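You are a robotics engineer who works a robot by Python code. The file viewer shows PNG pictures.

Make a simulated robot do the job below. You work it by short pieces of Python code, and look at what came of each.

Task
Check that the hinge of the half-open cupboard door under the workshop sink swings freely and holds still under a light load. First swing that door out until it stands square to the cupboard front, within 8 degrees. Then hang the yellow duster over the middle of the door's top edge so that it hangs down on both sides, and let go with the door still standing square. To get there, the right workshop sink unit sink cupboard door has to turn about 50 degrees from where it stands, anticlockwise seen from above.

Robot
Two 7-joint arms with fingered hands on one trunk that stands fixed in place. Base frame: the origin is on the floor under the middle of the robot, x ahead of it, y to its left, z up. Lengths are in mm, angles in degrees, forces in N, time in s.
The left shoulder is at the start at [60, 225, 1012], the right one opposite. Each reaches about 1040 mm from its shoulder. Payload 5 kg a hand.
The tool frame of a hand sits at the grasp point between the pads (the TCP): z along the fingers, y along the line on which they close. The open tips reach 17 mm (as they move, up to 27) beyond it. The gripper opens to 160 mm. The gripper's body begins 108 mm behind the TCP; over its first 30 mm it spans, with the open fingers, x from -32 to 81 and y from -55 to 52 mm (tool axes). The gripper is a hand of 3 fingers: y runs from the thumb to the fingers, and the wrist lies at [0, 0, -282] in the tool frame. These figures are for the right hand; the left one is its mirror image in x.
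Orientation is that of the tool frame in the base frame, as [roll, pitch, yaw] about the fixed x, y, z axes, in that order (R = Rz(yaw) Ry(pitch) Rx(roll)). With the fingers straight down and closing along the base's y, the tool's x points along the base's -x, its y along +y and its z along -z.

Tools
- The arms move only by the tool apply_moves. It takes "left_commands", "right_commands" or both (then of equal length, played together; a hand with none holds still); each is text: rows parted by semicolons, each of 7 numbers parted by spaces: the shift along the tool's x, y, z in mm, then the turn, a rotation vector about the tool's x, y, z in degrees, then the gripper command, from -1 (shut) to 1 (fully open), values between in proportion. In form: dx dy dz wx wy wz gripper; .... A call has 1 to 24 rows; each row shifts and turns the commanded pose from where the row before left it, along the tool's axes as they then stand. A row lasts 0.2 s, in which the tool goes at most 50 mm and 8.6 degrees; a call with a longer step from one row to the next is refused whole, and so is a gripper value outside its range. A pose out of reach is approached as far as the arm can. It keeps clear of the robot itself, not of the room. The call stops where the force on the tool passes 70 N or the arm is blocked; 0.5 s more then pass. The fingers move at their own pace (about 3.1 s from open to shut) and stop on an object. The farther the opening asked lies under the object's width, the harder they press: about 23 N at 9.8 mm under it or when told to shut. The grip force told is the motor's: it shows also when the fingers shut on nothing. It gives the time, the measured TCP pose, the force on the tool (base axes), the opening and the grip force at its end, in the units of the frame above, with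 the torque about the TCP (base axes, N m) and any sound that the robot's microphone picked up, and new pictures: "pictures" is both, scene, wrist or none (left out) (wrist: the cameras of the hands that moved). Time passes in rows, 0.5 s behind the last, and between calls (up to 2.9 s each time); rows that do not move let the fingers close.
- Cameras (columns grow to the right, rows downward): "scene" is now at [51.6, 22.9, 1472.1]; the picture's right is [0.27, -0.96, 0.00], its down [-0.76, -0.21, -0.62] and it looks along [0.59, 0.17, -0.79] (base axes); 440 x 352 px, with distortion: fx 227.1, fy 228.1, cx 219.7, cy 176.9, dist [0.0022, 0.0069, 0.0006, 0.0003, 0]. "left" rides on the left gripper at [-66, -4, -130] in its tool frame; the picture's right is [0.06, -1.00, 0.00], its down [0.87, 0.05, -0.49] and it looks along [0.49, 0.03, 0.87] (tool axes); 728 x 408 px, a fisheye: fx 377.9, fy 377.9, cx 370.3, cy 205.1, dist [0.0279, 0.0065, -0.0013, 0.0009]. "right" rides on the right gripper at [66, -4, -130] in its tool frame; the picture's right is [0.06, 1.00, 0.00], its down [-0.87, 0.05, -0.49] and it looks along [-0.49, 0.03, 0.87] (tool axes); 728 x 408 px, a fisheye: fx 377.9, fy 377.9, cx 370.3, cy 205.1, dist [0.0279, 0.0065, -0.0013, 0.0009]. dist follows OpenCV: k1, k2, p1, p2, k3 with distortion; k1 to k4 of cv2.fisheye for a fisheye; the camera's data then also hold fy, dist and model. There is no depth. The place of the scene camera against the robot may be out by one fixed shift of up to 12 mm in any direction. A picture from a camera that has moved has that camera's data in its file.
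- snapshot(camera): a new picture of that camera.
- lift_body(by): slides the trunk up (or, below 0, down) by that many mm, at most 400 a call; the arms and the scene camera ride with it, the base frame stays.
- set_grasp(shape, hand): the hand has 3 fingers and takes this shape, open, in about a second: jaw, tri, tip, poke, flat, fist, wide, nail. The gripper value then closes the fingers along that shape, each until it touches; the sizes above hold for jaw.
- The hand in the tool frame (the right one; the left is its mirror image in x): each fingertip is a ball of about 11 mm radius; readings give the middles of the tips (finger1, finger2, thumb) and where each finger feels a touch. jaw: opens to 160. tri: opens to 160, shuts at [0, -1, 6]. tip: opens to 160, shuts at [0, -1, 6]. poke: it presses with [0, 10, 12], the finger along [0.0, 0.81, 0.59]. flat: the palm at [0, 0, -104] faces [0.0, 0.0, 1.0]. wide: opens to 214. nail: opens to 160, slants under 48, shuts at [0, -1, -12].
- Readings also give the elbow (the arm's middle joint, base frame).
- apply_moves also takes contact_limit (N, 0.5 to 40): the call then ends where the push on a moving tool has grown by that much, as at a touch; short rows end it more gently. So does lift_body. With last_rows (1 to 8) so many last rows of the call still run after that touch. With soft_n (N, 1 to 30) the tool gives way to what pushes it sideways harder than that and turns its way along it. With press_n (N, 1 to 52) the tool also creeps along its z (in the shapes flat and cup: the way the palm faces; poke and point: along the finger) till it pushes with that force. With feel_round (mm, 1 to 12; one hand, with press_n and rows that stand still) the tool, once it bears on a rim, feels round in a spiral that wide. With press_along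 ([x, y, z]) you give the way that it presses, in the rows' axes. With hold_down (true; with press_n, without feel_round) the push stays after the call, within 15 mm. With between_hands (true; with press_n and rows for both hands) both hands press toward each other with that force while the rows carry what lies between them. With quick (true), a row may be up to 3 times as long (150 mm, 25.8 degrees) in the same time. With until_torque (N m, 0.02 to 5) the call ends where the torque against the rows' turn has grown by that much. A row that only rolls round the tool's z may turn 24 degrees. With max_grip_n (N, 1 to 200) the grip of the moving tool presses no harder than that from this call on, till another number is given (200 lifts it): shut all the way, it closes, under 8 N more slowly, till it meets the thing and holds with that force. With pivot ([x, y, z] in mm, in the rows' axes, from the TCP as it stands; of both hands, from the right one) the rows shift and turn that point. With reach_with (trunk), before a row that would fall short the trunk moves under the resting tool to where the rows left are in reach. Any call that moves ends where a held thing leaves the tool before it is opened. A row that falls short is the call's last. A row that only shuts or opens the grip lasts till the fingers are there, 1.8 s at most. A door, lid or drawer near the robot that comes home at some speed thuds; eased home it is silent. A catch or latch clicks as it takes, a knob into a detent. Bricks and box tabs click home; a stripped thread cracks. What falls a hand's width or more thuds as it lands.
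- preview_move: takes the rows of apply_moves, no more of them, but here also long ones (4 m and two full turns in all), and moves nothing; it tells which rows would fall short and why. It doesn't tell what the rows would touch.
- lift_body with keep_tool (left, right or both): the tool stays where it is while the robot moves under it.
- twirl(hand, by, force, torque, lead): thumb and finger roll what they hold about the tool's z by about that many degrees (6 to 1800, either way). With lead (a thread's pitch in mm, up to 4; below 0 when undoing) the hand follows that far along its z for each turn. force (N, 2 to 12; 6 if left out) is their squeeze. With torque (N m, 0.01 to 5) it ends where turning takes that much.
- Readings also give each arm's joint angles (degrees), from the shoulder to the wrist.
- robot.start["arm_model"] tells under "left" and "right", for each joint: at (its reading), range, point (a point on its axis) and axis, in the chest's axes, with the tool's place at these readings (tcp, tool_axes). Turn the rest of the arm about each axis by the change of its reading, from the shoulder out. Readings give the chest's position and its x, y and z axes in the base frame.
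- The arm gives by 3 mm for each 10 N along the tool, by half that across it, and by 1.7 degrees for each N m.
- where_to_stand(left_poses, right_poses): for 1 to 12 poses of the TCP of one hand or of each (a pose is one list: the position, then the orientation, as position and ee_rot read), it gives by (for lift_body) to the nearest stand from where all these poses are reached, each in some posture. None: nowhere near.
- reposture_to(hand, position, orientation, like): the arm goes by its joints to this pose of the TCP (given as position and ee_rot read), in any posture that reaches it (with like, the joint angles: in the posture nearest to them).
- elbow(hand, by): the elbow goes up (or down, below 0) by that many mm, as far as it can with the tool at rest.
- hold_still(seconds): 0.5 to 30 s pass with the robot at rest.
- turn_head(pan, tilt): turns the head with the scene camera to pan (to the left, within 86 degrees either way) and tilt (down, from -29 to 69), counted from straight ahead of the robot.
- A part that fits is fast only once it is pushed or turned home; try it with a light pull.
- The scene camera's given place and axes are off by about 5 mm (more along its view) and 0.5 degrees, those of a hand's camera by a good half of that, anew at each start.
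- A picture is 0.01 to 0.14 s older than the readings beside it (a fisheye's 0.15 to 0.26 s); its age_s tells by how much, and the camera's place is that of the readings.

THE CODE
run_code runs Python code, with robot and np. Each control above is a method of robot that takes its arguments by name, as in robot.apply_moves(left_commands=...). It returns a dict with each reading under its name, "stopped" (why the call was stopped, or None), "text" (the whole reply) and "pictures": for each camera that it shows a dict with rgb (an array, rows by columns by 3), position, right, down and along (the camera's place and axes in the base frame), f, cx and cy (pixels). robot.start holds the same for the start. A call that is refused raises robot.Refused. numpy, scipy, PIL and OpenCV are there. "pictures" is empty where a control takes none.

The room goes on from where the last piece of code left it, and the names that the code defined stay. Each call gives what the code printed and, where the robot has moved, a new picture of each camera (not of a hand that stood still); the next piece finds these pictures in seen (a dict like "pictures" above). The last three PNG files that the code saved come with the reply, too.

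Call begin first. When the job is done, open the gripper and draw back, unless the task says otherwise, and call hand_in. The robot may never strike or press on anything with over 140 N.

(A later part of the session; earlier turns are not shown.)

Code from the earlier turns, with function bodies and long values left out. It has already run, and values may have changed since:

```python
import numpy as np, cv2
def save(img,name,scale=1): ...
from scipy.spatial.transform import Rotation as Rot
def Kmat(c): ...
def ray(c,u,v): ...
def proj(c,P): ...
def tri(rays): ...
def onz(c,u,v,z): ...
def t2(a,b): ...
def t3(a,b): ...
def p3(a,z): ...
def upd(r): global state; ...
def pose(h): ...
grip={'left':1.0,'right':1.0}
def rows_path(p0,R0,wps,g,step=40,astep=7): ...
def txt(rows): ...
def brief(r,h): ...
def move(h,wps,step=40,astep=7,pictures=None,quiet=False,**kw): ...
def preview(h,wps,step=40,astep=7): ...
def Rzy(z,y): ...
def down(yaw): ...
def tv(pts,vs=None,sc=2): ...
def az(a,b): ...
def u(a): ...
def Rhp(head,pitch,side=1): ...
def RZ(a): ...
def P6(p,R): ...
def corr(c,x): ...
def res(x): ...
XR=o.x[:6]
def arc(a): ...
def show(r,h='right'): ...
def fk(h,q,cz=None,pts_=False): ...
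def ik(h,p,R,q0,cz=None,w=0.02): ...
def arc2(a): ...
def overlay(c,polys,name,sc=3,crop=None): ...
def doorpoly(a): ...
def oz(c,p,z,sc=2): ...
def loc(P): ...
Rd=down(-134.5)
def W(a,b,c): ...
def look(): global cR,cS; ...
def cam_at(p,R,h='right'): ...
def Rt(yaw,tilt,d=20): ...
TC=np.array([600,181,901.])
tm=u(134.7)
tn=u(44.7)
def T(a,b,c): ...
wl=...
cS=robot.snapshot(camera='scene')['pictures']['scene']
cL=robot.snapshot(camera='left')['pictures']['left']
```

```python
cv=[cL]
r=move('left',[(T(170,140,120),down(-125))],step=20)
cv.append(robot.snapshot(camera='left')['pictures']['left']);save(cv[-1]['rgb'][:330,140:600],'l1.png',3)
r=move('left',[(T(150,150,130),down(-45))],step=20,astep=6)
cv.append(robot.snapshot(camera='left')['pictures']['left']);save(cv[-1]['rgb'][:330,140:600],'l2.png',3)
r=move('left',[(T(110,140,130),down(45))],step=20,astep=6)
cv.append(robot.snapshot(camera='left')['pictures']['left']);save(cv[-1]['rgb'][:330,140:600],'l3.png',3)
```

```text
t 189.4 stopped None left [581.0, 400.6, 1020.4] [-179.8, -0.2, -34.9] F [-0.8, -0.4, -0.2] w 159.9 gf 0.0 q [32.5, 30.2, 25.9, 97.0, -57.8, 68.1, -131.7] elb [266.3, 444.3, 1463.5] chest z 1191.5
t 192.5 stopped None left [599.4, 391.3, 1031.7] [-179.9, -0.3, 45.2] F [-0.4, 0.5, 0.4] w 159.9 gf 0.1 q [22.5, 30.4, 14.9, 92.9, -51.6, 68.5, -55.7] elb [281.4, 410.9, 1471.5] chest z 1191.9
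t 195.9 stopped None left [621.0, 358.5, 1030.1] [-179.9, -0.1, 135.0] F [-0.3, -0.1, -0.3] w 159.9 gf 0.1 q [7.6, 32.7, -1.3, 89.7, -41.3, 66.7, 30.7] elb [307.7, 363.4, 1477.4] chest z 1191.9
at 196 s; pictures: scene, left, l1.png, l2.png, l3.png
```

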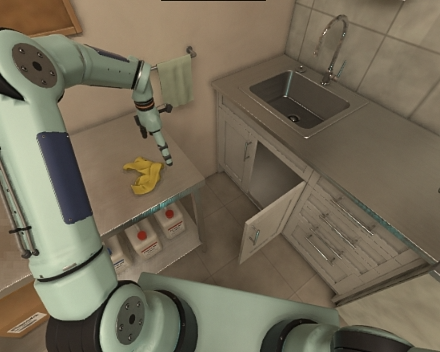

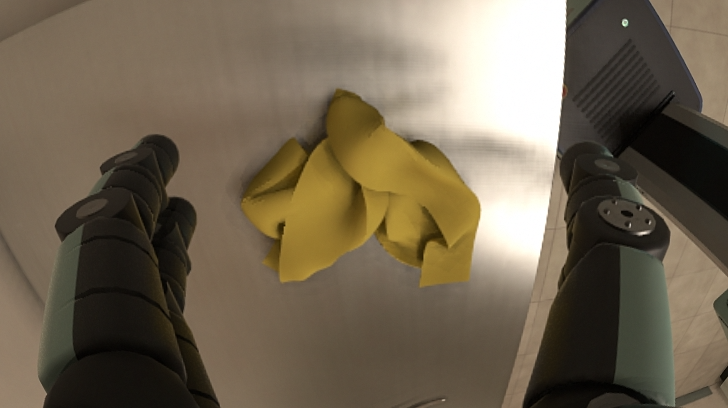

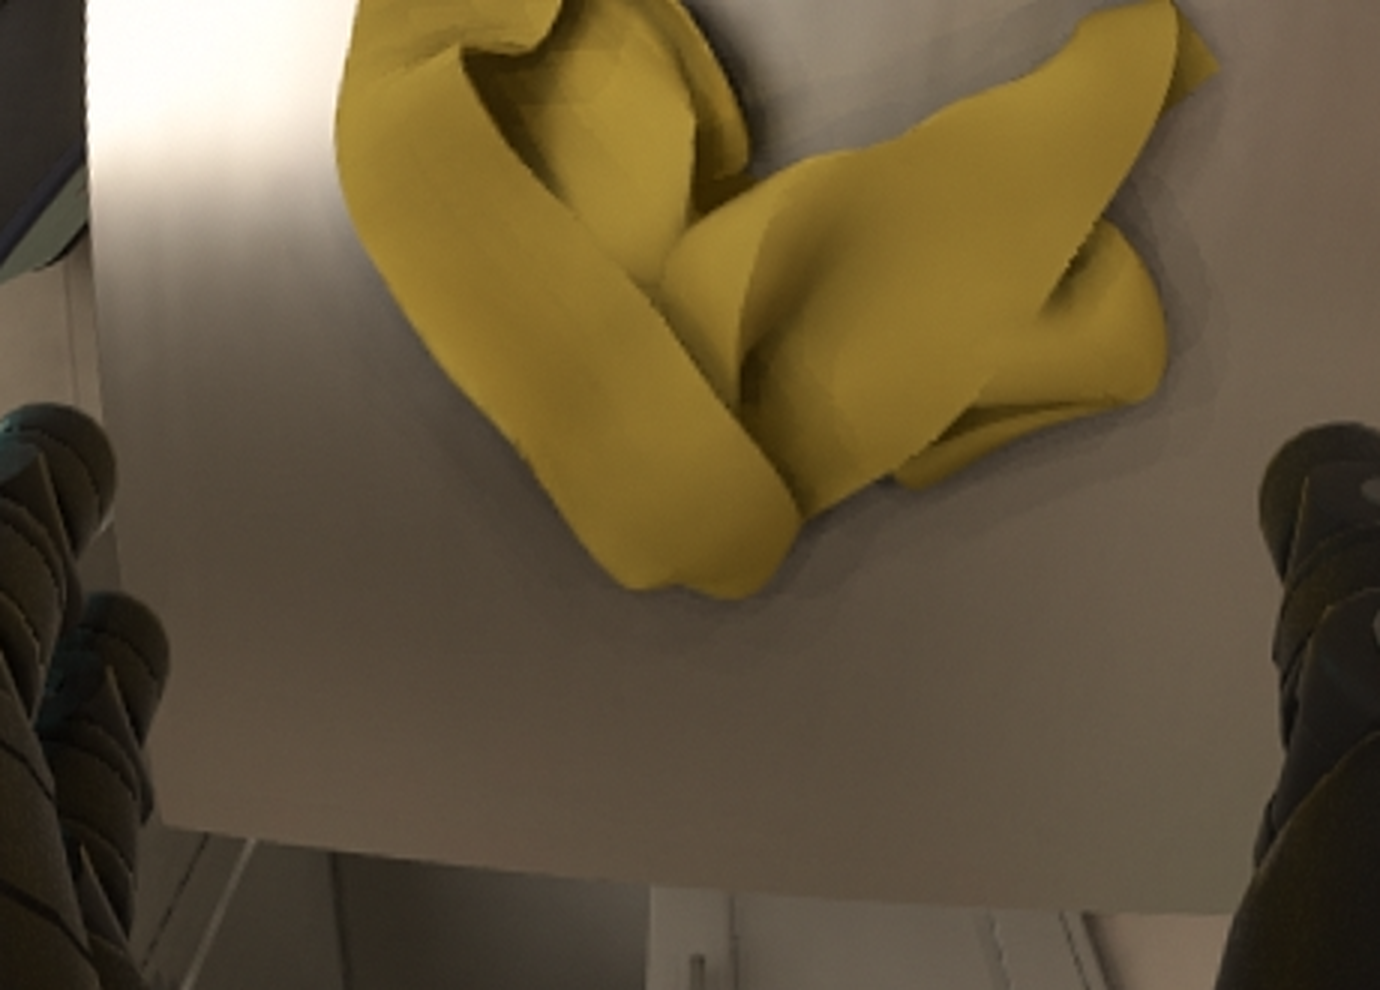

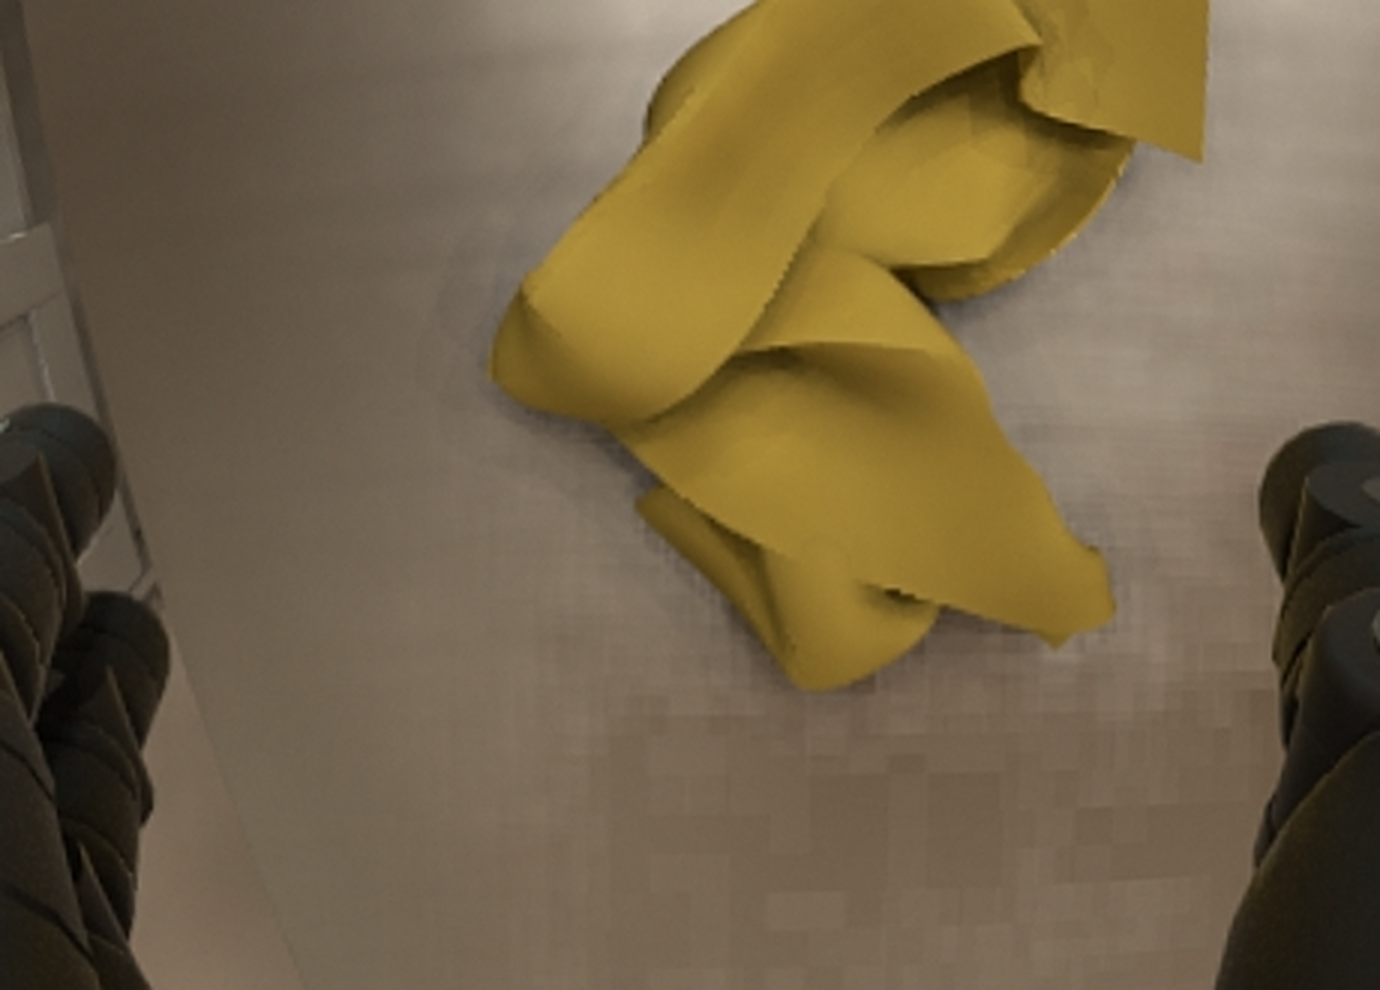

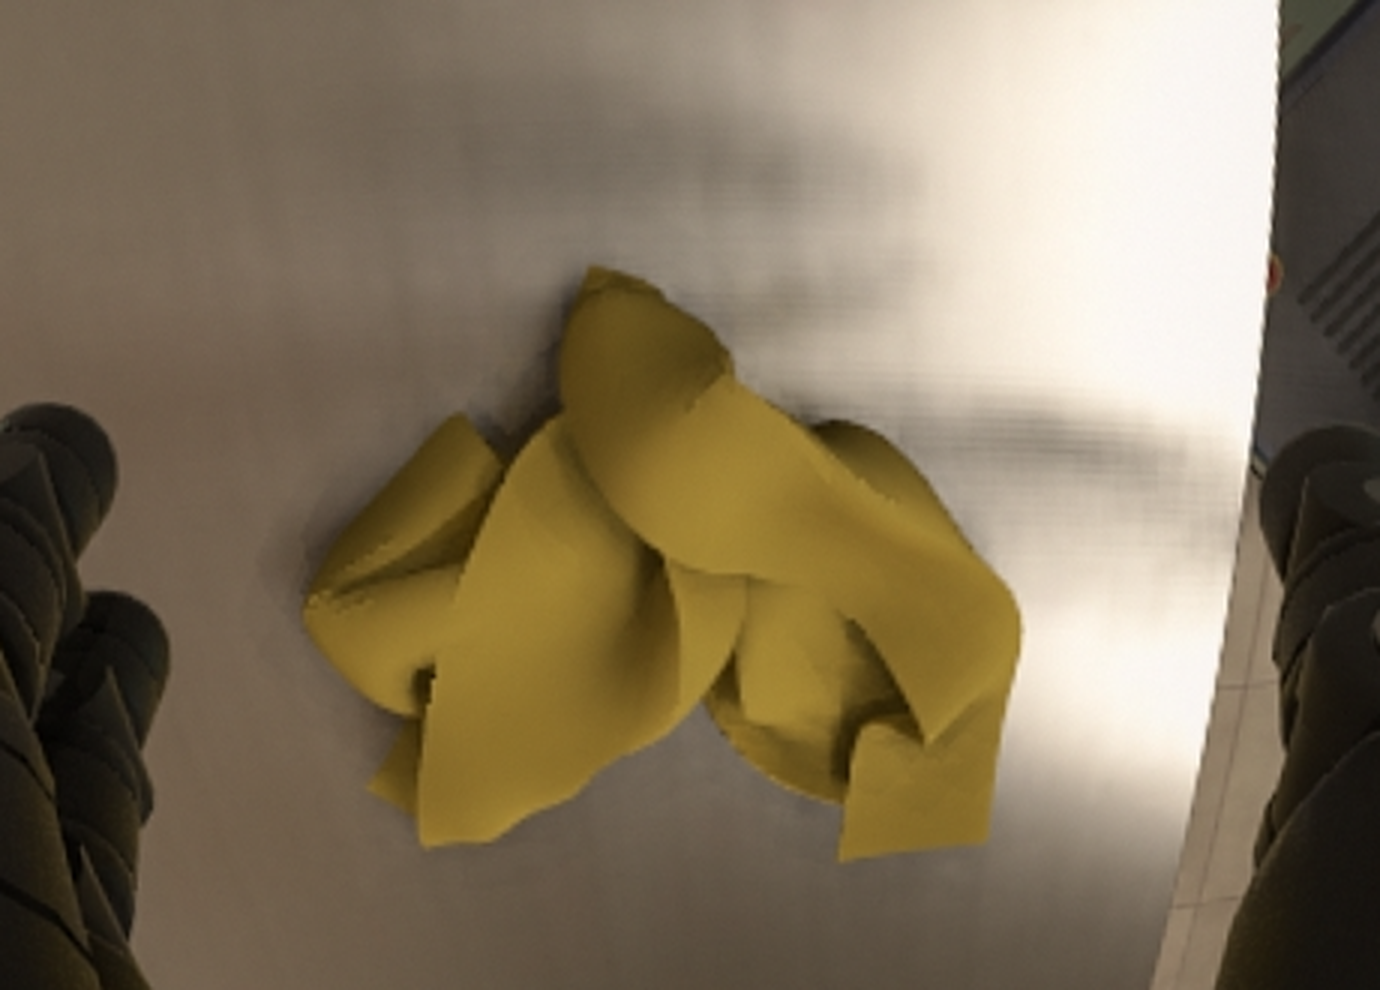

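```python
def tl(P): d=np.array(P)-TC; return np.array([d@tm,d@tn,d[2]])
def cp(i,p):
    if i==0: return ray(cv[0],(p[0]+.5)/2-.5,(p[1]+.5)/2-.5)
    return ray(cv[i],140+(p[0]+.5)/3-.5,(p[1]+.5)/3-.5)
F={'A':[(660,90),None,(1202,162),(840,862)],'A fold':[(555,77),None,None,(988,842)],'kink':[(595,176),(462,45),(1040,43),(928,742)],'kink2':[(635,165),(540,45),(1022,100),(860,728)],
'B':[(970,162),(1218,68),None,(370,790)],'B fold':[(941,133),(1172,2),None,(422,848)],'C?':[(735,428),(745,597),(492,378),(590,268)],'ridge':[(680,425),(630,588),(525,285),(730,372)],'D?':[(812,372),(905,490),(637,503),(463,413)]}
Fp={}
for k,v in F.items():
    P,e=tri([cp(i,p) for i,p in enumerate(v) if p]);Fp[k]=P;print(k,P,tl(P),e)
```

```text
A [491.2 446.8 919.4] [265.5 109.7  18.4] [3.2, 1.2, 3.8]
A fold [458.2 415.7 912.3] [266.6  64.3  11.3] [3.4, 3.4]
kink [501.3 402.7 916.1] [227.   85.8  15.1] [2.4, 1.3, 1.6, 3.7]
kink2 [510.5 414.6 902.2] [229.  100.6   1.2] [2.5, 1.1, 1.3, 1.7]
B [601.8 533.4 897.1] [249.2 249.1  -3.9] [2.1, 2.0, 3.3]
B fold [580.4 528.4 910.2] [260.7 230.4   9.2] [1.9, 2.1, 1.6]
C? [645.2 366.2 896.5] [ 99.8 162.4  -4.5] [0.6, 0.8, 1.9, 1.2]
ridge [612.3 357.5 929.2] [116.8 132.9  28.2] [1.7, 0.9, 0.6, 1.0]
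D? [646.2 415.3 895.2] [134.1 197.7  -5.8] [1.8, 1.2, 1.5, 1.0]
at 196 s; pictures: none, as the robot has not moved
```

```python
r=move('left',[(T(200,100,130),down(-45)),(T(254,75,110),down(-135))],step=20,astep=7)
for sh in ('tip','tri'):
    r=upd(robot.set_grasp(shape=sh,hand='left'))
    for g in (-0.3,-1):
        r=upd(robot.apply_moves(left_commands='0 0 0 0 0 0 %g; 0 0 0 0 0 0 %g; 0 0 0 0 0 0 %g'%(g,g,g)));print(sh,g,r['left_grip_width'],r['left_gripper_force'],r['left_fingertips'])
    save(robot.snapshot(camera='left')['pictures']['left']['rgb'],sh+'.png',1)
grip['left']=-1
```

```text
t 201.8 stopped None left [475.8, 415.2, 1013.4] [-179.9, -0.2, -45.4] F [-0.6, 0.6, 0.2] w 159.9 gf 0.0 q [40.9, 18.2, 26.0, 115.9, -52.4, 56.0, -141.1] elb [191.7, 437.0, 1503.4] chest z 1191.2
tip -0.3 56.6 0.1 [[-14.3, 38.5, 5.8], [15.2, 37.7, 5.7], [-0.2, -40.4, 5.5]]
tip -1 0.0 23.1 [[-15.6, 5.3, 4.3], [14.9, 5.2, 3.1], [0.1, -3.6, 1.8]]
tri -0.3 56.5 0.1 [[-15.2, 38.0, 6.6], [15.1, 37.5, 4.9], [0.2, -39.1, 5.0]]
tri -1 0.0 22.7 [[-14.8, 6.7, 5.7], [14.4, 6.1, 5.0], [-0.1, -3.3, 2.7]]
at 215 s; pictures: scene, left, tip.png, tri.png
```

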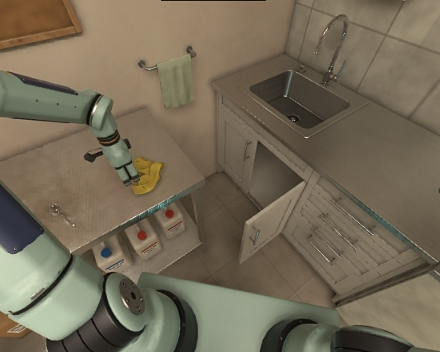

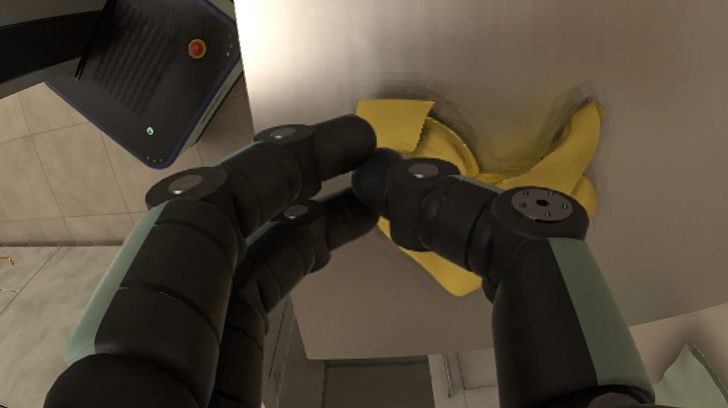

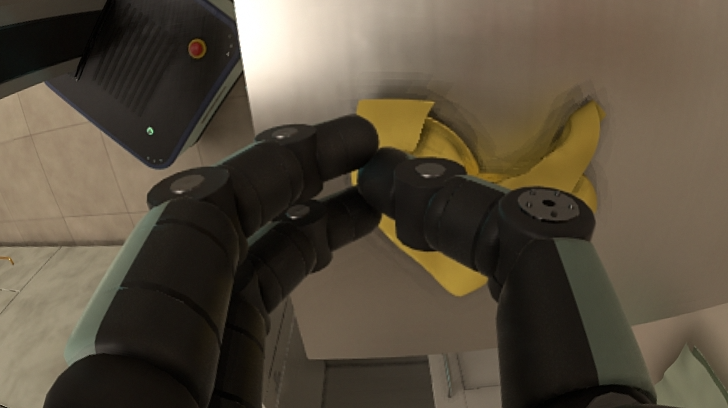

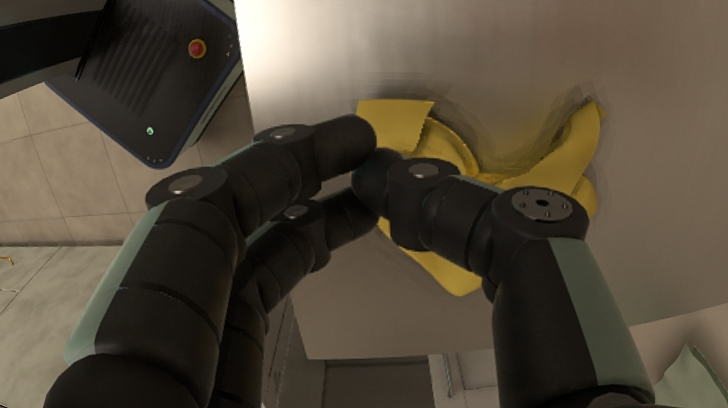

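```python
r=upd(robot.set_grasp(shape='jaw',hand='left'))
grip['left']=0.06
r=upd(robot.apply_moves(left_commands='0 0 0 0 0 0 0.06; 0 0 0 0 0 0 0.06'))
r=move('left',[(T(253,76,50),down(-135))],step=12)
r=move('left',[(T(253,76,22),down(-135))],step=3,contact_limit=3)
print(tl(pose('left')[0]),r['left_fingertips'])
cL=robot.snapshot(camera='left')['pictures']['left'];save(cL['rgb'],'l.png',2)
```

```text
t 219.8 stopped None left [475.3, 414.2, 951.0] [179.9, -0.1, -45.1] F [-0.1, -0.4, 0.1] w 83.9 gf 0.0 q [39.8, 24.6, 22.3, 117.7, -57.4, 48.1, -132.7] elb [221.2, 454.0, 1478.3] chest z 1191.2
t 222.2 stopped None left [475.4, 414.2, 924.0] [179.9, -0.1, -45.1] F [0.1, -0.1, 0.5] w 83.9 gf 0.1 q [39.2, 27.6, 20.3, 118.0, -59.9, 44.8, -129.1] elb [236.9, 459.5, 1465.8] chest z 1191.2
[253.4  75.5  23. ] [[-14.7, 51.5, 5.7], [14.5, 51.9, 5.6], [0.5, -54.4, 4.9]]
at 222 s; pictures: scene, left, l.png
```

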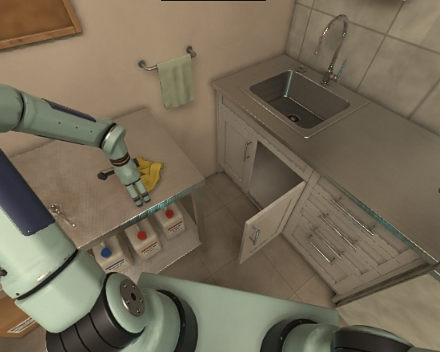

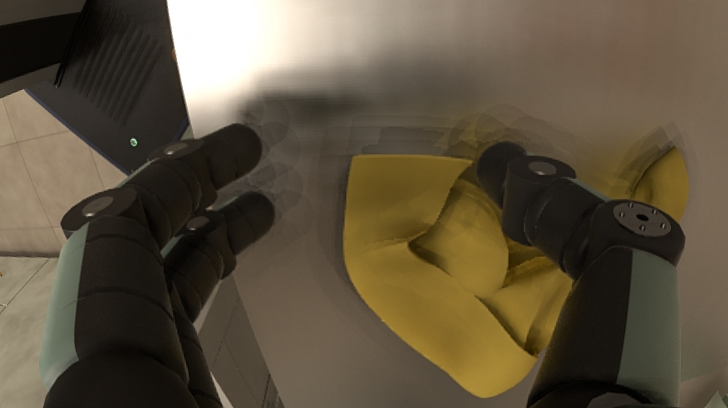

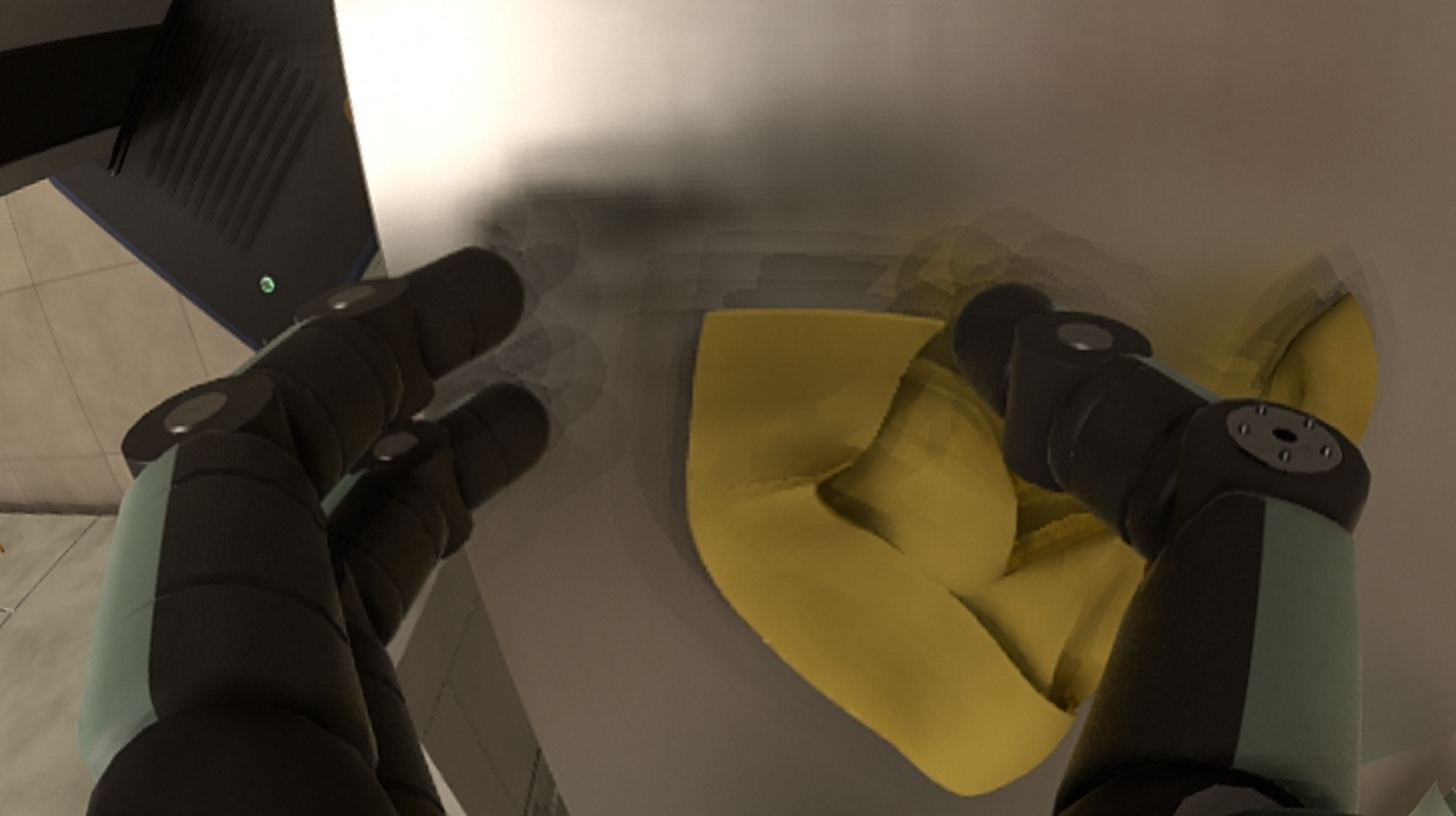

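```python
r=move('left',[(T(250,76,22),down(-135))],step=3)
r=upd(robot.apply_moves(left_commands='0 0 0 0 0 0 -0.5; 0 0 0 0 0 0 -0.5')); grip['left']=-0.5
brief(r,'left')
cL=robot.snapshot(camera='left')['pictures']['left'];save(cL['rgb'],'l.png',2)
```

```text
t 222.7 stopped None left [478.1, 413.4, 922.4] [-179.9, 0.4, -44.5] F [0.8, 0.3, -0.3] w 83.9 gf 0.1 q [38.2, 28.0, 19.9, 117.7, -60.6, 45.1, -127.6] elb [242.5, 458.0, 1465.0] chest z 1191.2
t 224.6 stopped None left [477.9, 412.9, 922.3] [-179.9, 0.4, -44.6] F [-0.7, -0.1, 0.3] w 39.1 gf 0.1 q [38.2, 28.0, 19.8, 117.8, -60.6, 45.0, -127.5] elb [242.5, 458.0, 1465.0] chest z 1191.2
at 225 s; pictures: scene, left, l.png
```

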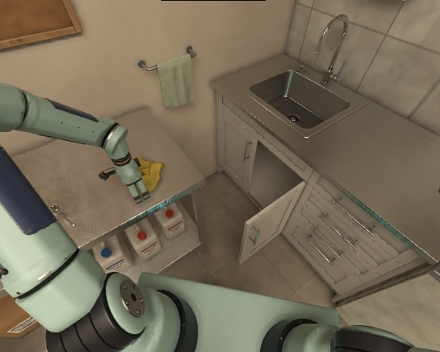

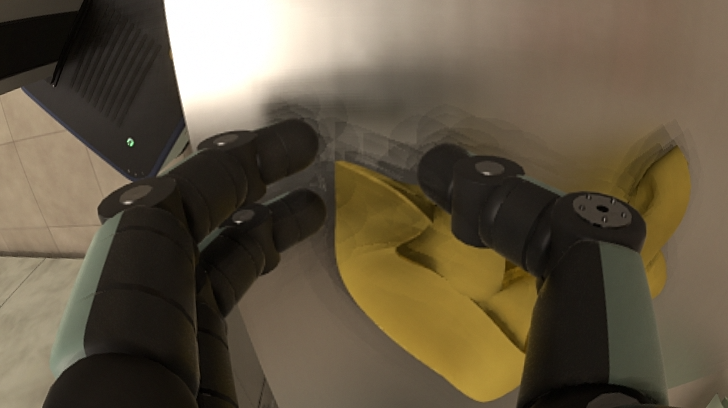

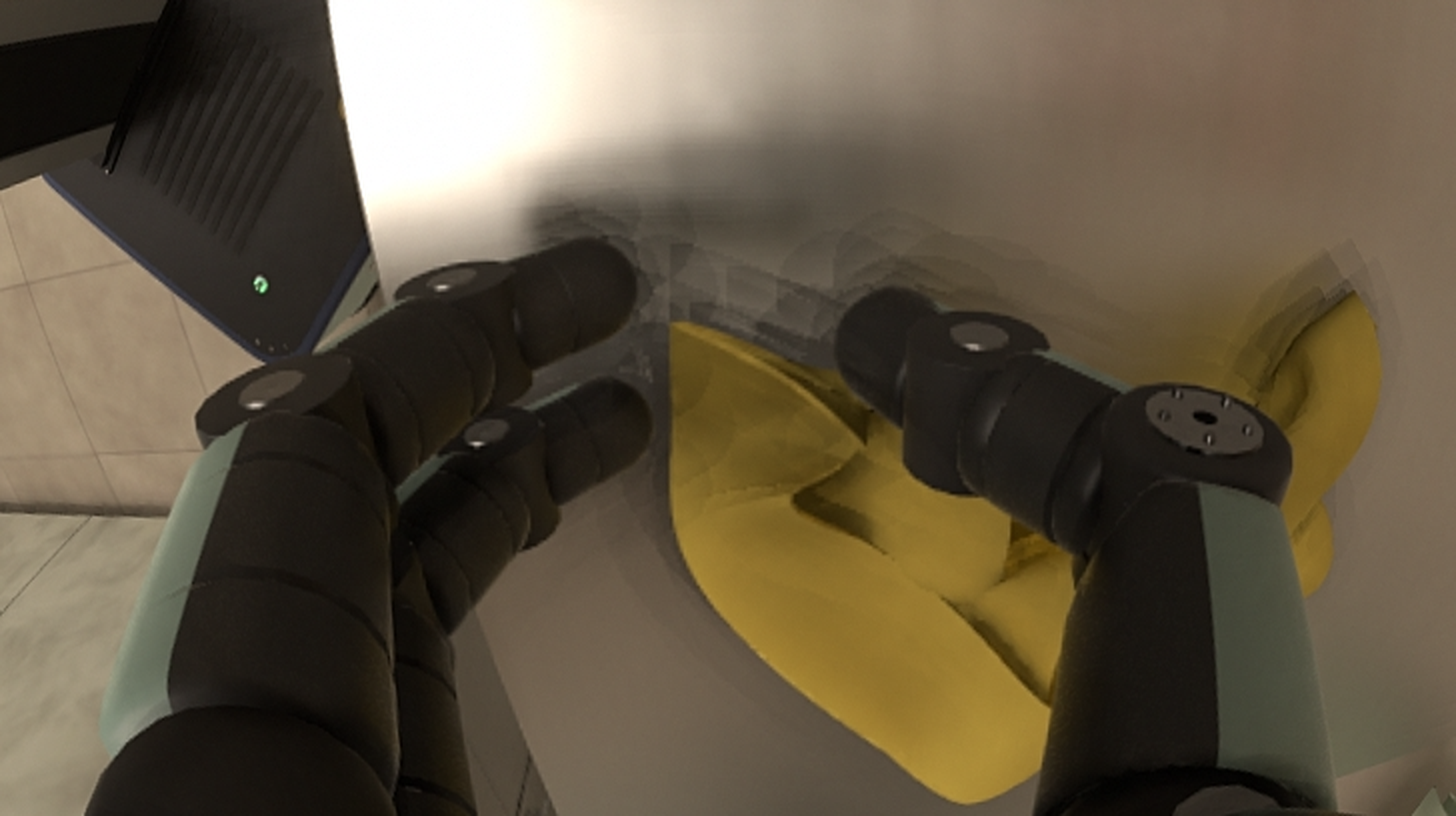

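```python
r=move('left',[(T(239,75,22),down(-135))],step=3)
cL=robot.snapshot(camera='left')['pictures']['left'];save(cL['rgb'][80:330,200:560],'l0.png',3)
r=upd(robot.apply_moves(left_commands='0 0 0 0 0 0 -1; 0 0 0 0 0 0 -1; 0 0 0 0 0 0 -1; 0 0 0 0 0 0 -1')); grip['left']=-1
brief(r,'left');print(r['left_fingertips'])
cL=robot.snapshot(camera='left')['pictures']['left'];save(cL['rgb'][80:330,200:560],'l.png',3)
```

```text
t 225.6 stopped None left [487.3, 404.1, 923.2] [-180.0, -0.1, -45.1] F [-0.2, -0.3, 0.0] w 39.3 gf 0.0 q [37.4, 28.7, 20.3, 117.0, -60.3, 45.7, -127.7] elb [248.9, 458.5, 1460.9] chest z 1191.2
t 227.4 stopped None left [487.4, 404.3, 923.1] [-180.0, -0.1, -45.1] F [-0.7, -0.2, 0.2] w 0.0 gf 0.3 q [37.4, 28.7, 20.3, 117.0, -60.3, 45.6, -127.7] elb [248.9, 458.5, 1460.9] chest z 1191.2
[[-14.4, 8.9, 7.2], [15.5, 9.2, 7.0], [-0.2, -10.3, 5.1]]
at 227 s; pictures: scene, left, l0.png, l.png
```

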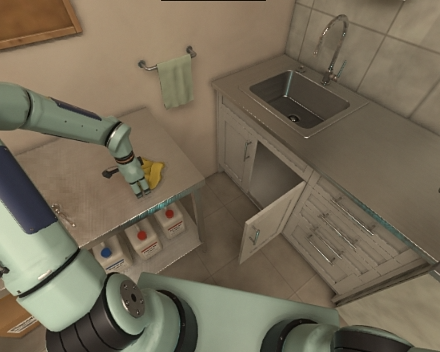

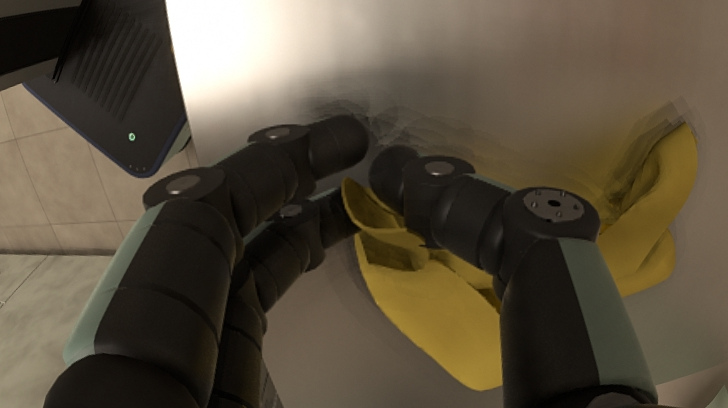

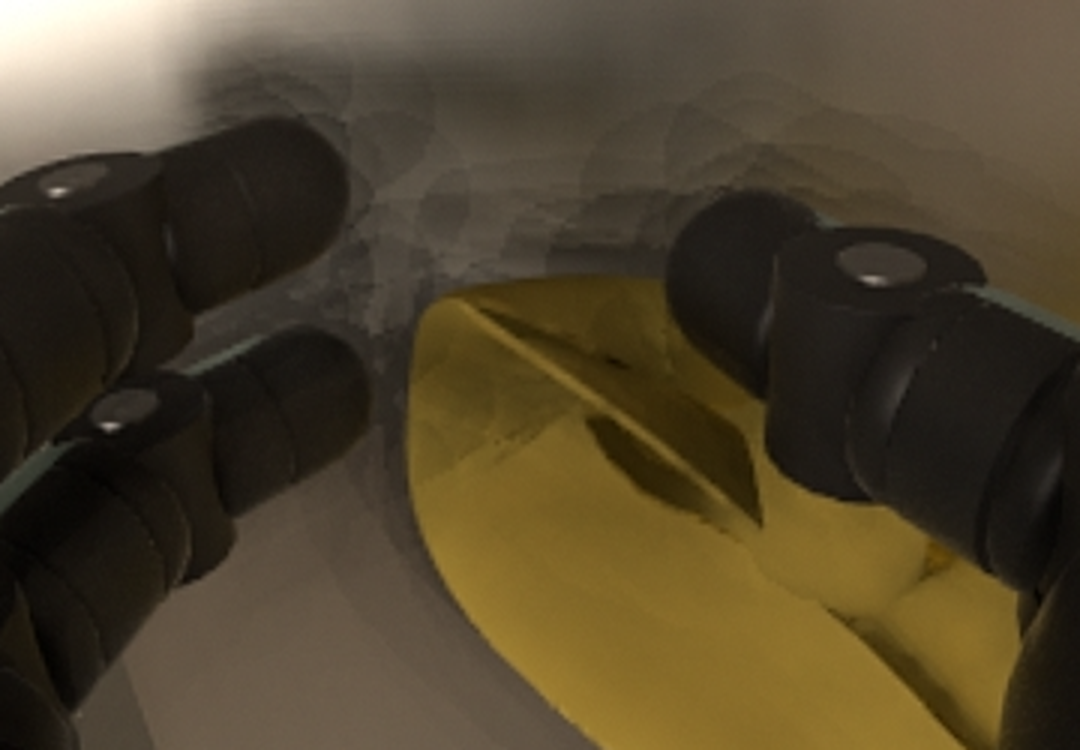

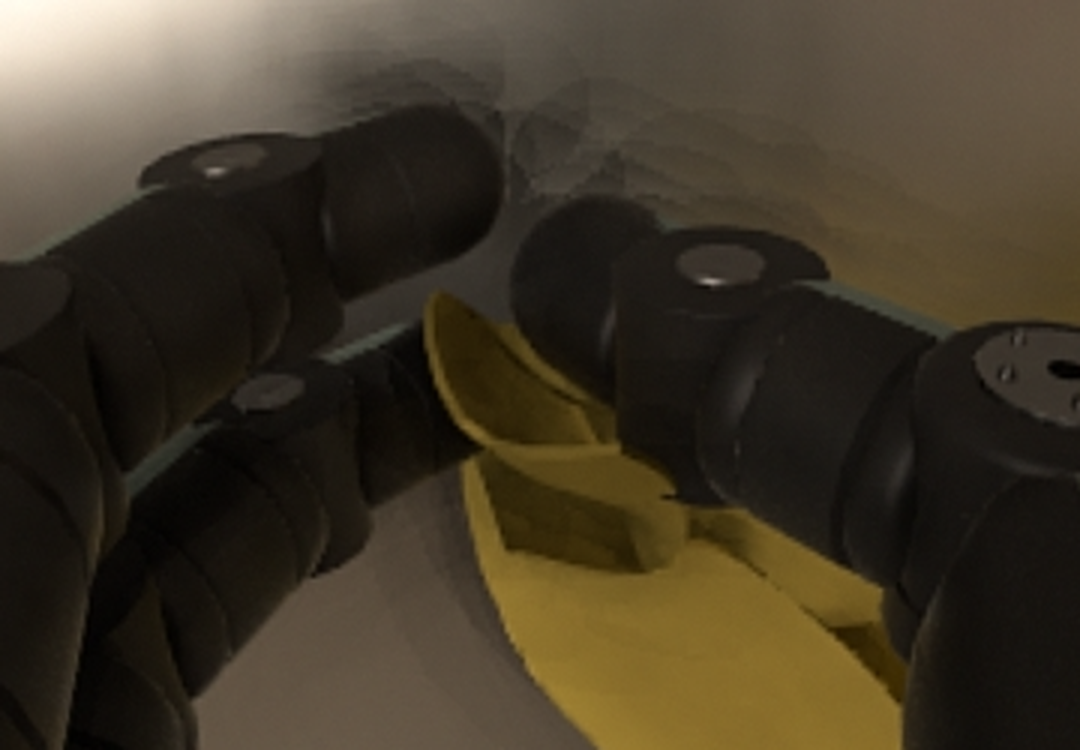

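```python
r=upd(robot.apply_moves(left_commands='0 0 0 0 0 0 -1; 0 0 0 0 0 0 -1; 0 0 0 0 0 0 -1'))
print(r['left_fingertips'],r['left_gripper_force'],r.get('left_touch'))
cL=robot.snapshot(camera='left')['pictures']['left'];save(cL['rgb'][80:330,200:560],'l0.png',3)
r=move('left',[(T(250,72,55),down(-135))],step=5)
print(r['left_fingertips'],r['left_gripper_force'],r.get('left_touch'))
cL=robot.snapshot(camera='left')['pictures']['left'];save(cL['rgb'],'l.png',2)
```

```text
[[-14.9, -0.7, 3.7], [15.5, 9.4, 7.6], [0.1, -8.6, 6.1]] 23.2 None
t 230.6 stopped None left [473.5, 408.5, 956.3] [-180.0, -0.2, -45.1] F [0.3, -0.5, 0.1] w 0.0 gf 22.3 q [39.1, 23.8, 22.1, 118.5, -56.9, 48.1, -132.3] elb [220.3, 451.3, 1484.4] chest z 1191.2
[[-14.9, -0.7, 3.7], [15.5, 9.4, 7.6], [0.1, -7.6, 5.6]] 22.3 None
at 231 s; pictures: scene, left, l0.png, l.png
```

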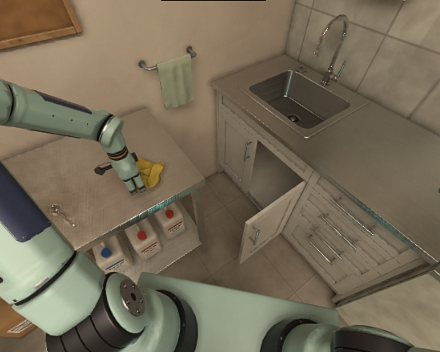

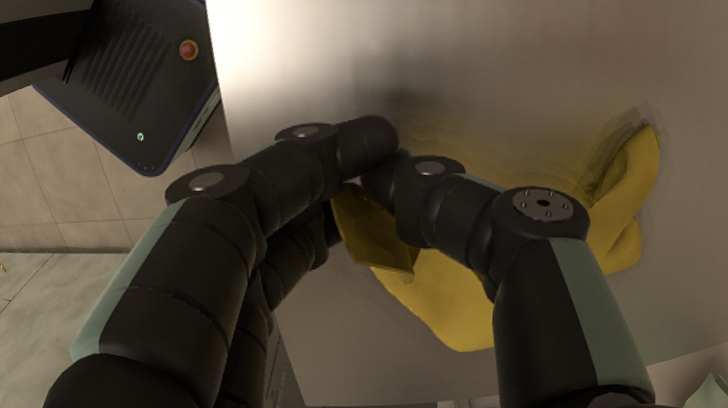

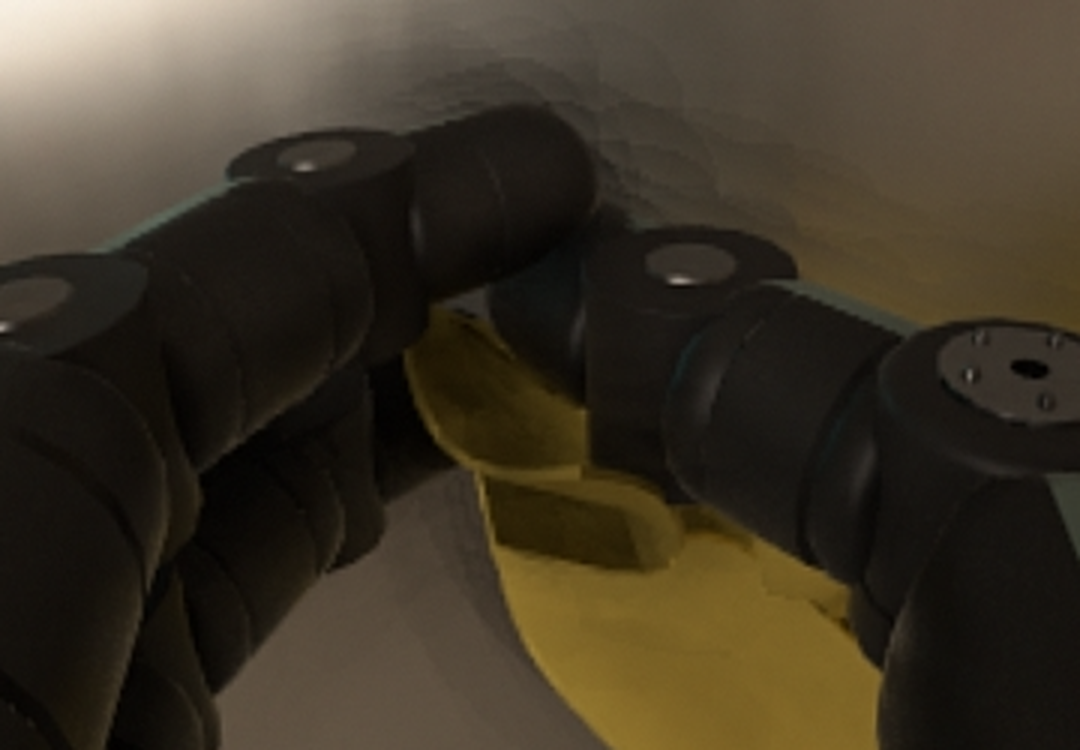

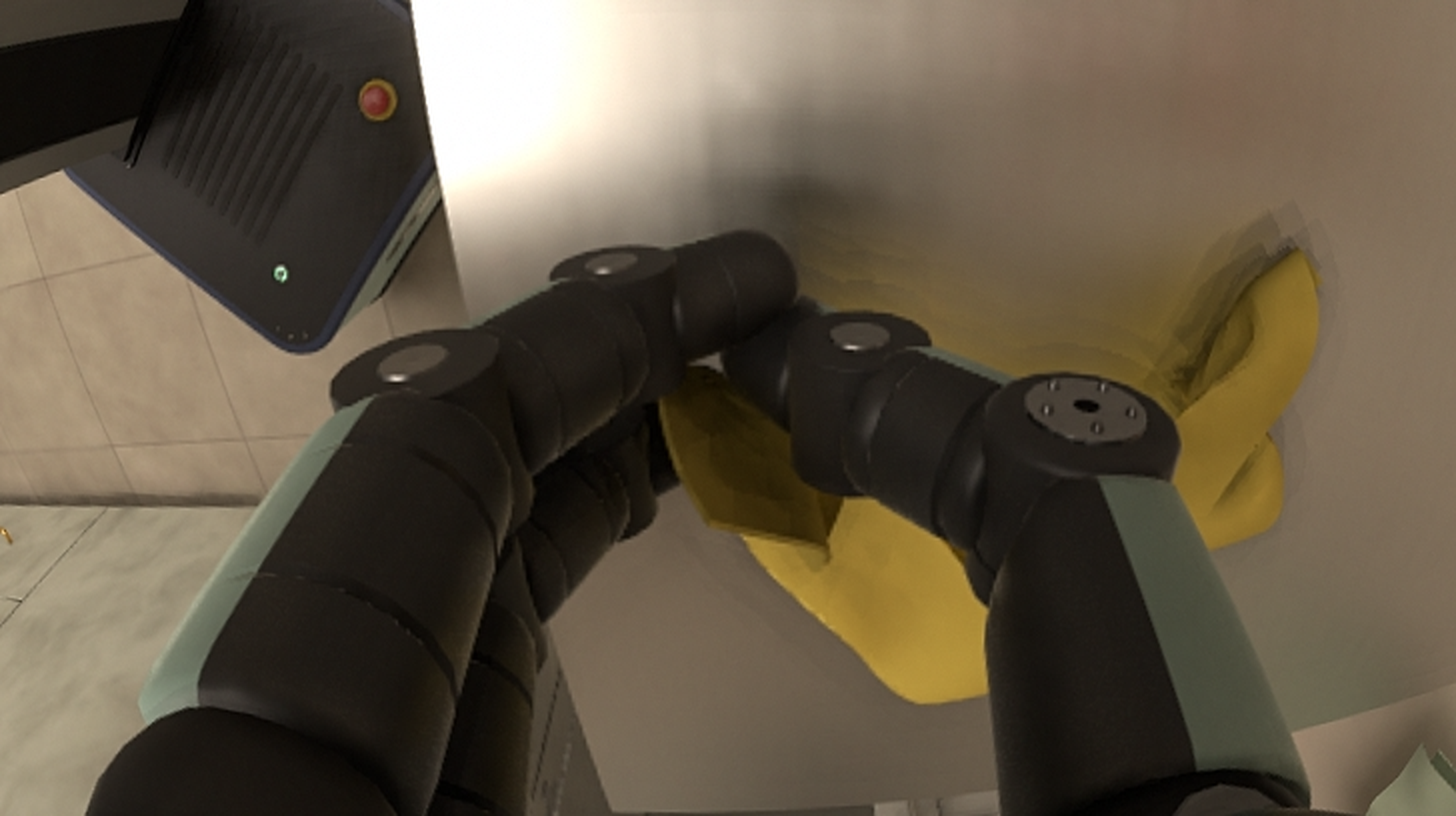

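```python
def Rlean(yaw,tilt,d): # fingers lean toward azimuth d (wrist away from it)
    ax=np.cross([0,0,-1],u(d));return Rot.from_rotvec(ax*np.radians(tilt))*down(yaw)
RL=Rlean(-135,22,-45)
r=move('left',[(T(295,55,75),RL)],step=8,astep=3)
cS=robot.snapshot(camera='scene')['pictures']['scene'];save(cS['rgb'][110:230,90:210],'s.png',7)
RR=Rlean(60,22,45)
wr=[([560,-250,1200],down(100)),([580,50,1130],Rlean(70,15,45)),(T(90,120,130),RR),(T(120,140,25),RR)]
preview('right',wr)
```

```text
t 235.6 stopped None left [431.8, 427.7, 976.7] [179.9, -22.0, -45.1] F [0.3, -0.6, -0.5] w 0.0 gf 22.6 q [80.5, 17.9, 47.1, 126.5, -23.8, 31.6, -169.1] elb [114.1, 487.9, 1494.9] chest z 1191.4
every row is in reach
right fingertips at the last pose, as now bent (base frame): [[621.0, 407.0, 934.0], [646.0, 392.0, 937.0], [598.0, 335.0, 908.0]]
at 236 s; pictures: scene, left, s.png
```

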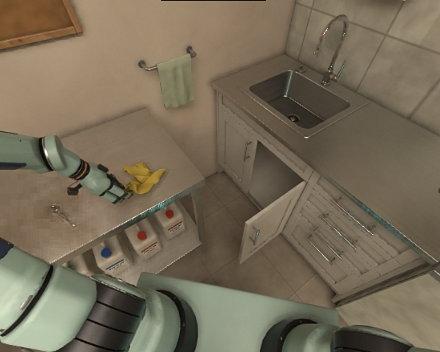

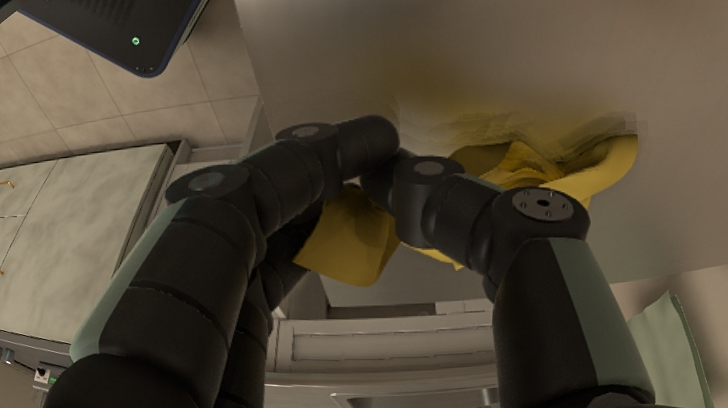

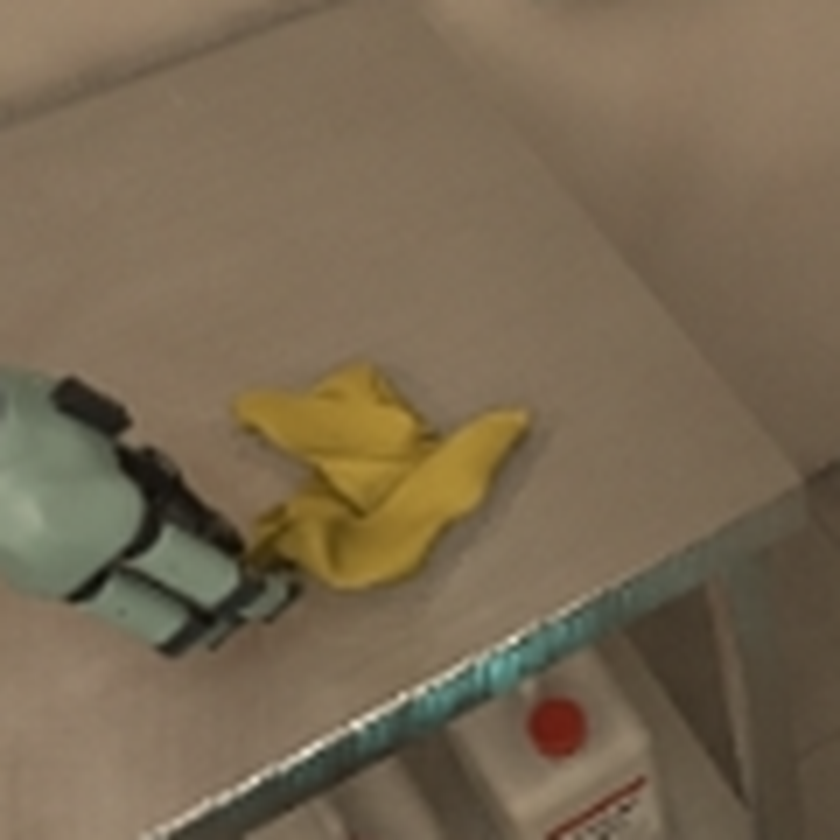

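```python
grip['right']=0.3
r=move('right',wr[:2],step=30,astep=6)
r=move('right',[(T(60,80,190),RR)],step=25,astep=6)
rv=[corr(robot.snapshot(camera='right')['pictures']['right'],XR)];save(rv[-1]['rgb'],'r0.png',2)
r=move('right',[(T(105,105,110),RR)],step=15,astep=6)
rv.append(corr(robot.snapshot(camera='right')['pictures']['right'],XR));save(rv[-1]['rgb'],'r1.png',2)
```

```text
t 240.3 stopped None right [578.9, 50.3, 1130.6] [166.2, 6.4, 159.2] F [-0.4, 0.0, -0.5] w 100.2 gf 0.0 q [11.5, 53.9, 69.6, 97.1, -93.9, 89.7, -22.0] elb [392.5, -330.4, 1391.3] chest z 1190.7
t 242.8 stopped None right [614.2, 280.6, 1090.9] [158.8, 5.5, 149.1] F [-1.7, 0.0, 0.2] w 100.2 gf 0.0 q [-15.8, 72.5, 60.8, 69.8, -103.3, 84.9, -5.9] elb [424.0, -129.5, 1336.3] chest z 1193.3
t 244.6 stopped None right [601.3, 329.9, 1010.5] [158.7, 5.6, 149.2] F [-0.2, -1.2, -0.5] w 100.2 gf 0.1 q [-19.2, 81.0, 58.6, 66.9, -107.6, 79.8, 0.0] elb [426.3, -85.7, 1288.7] chest z 1191.5
at 245 s; pictures: scene, right, r0.png, r1.png
```

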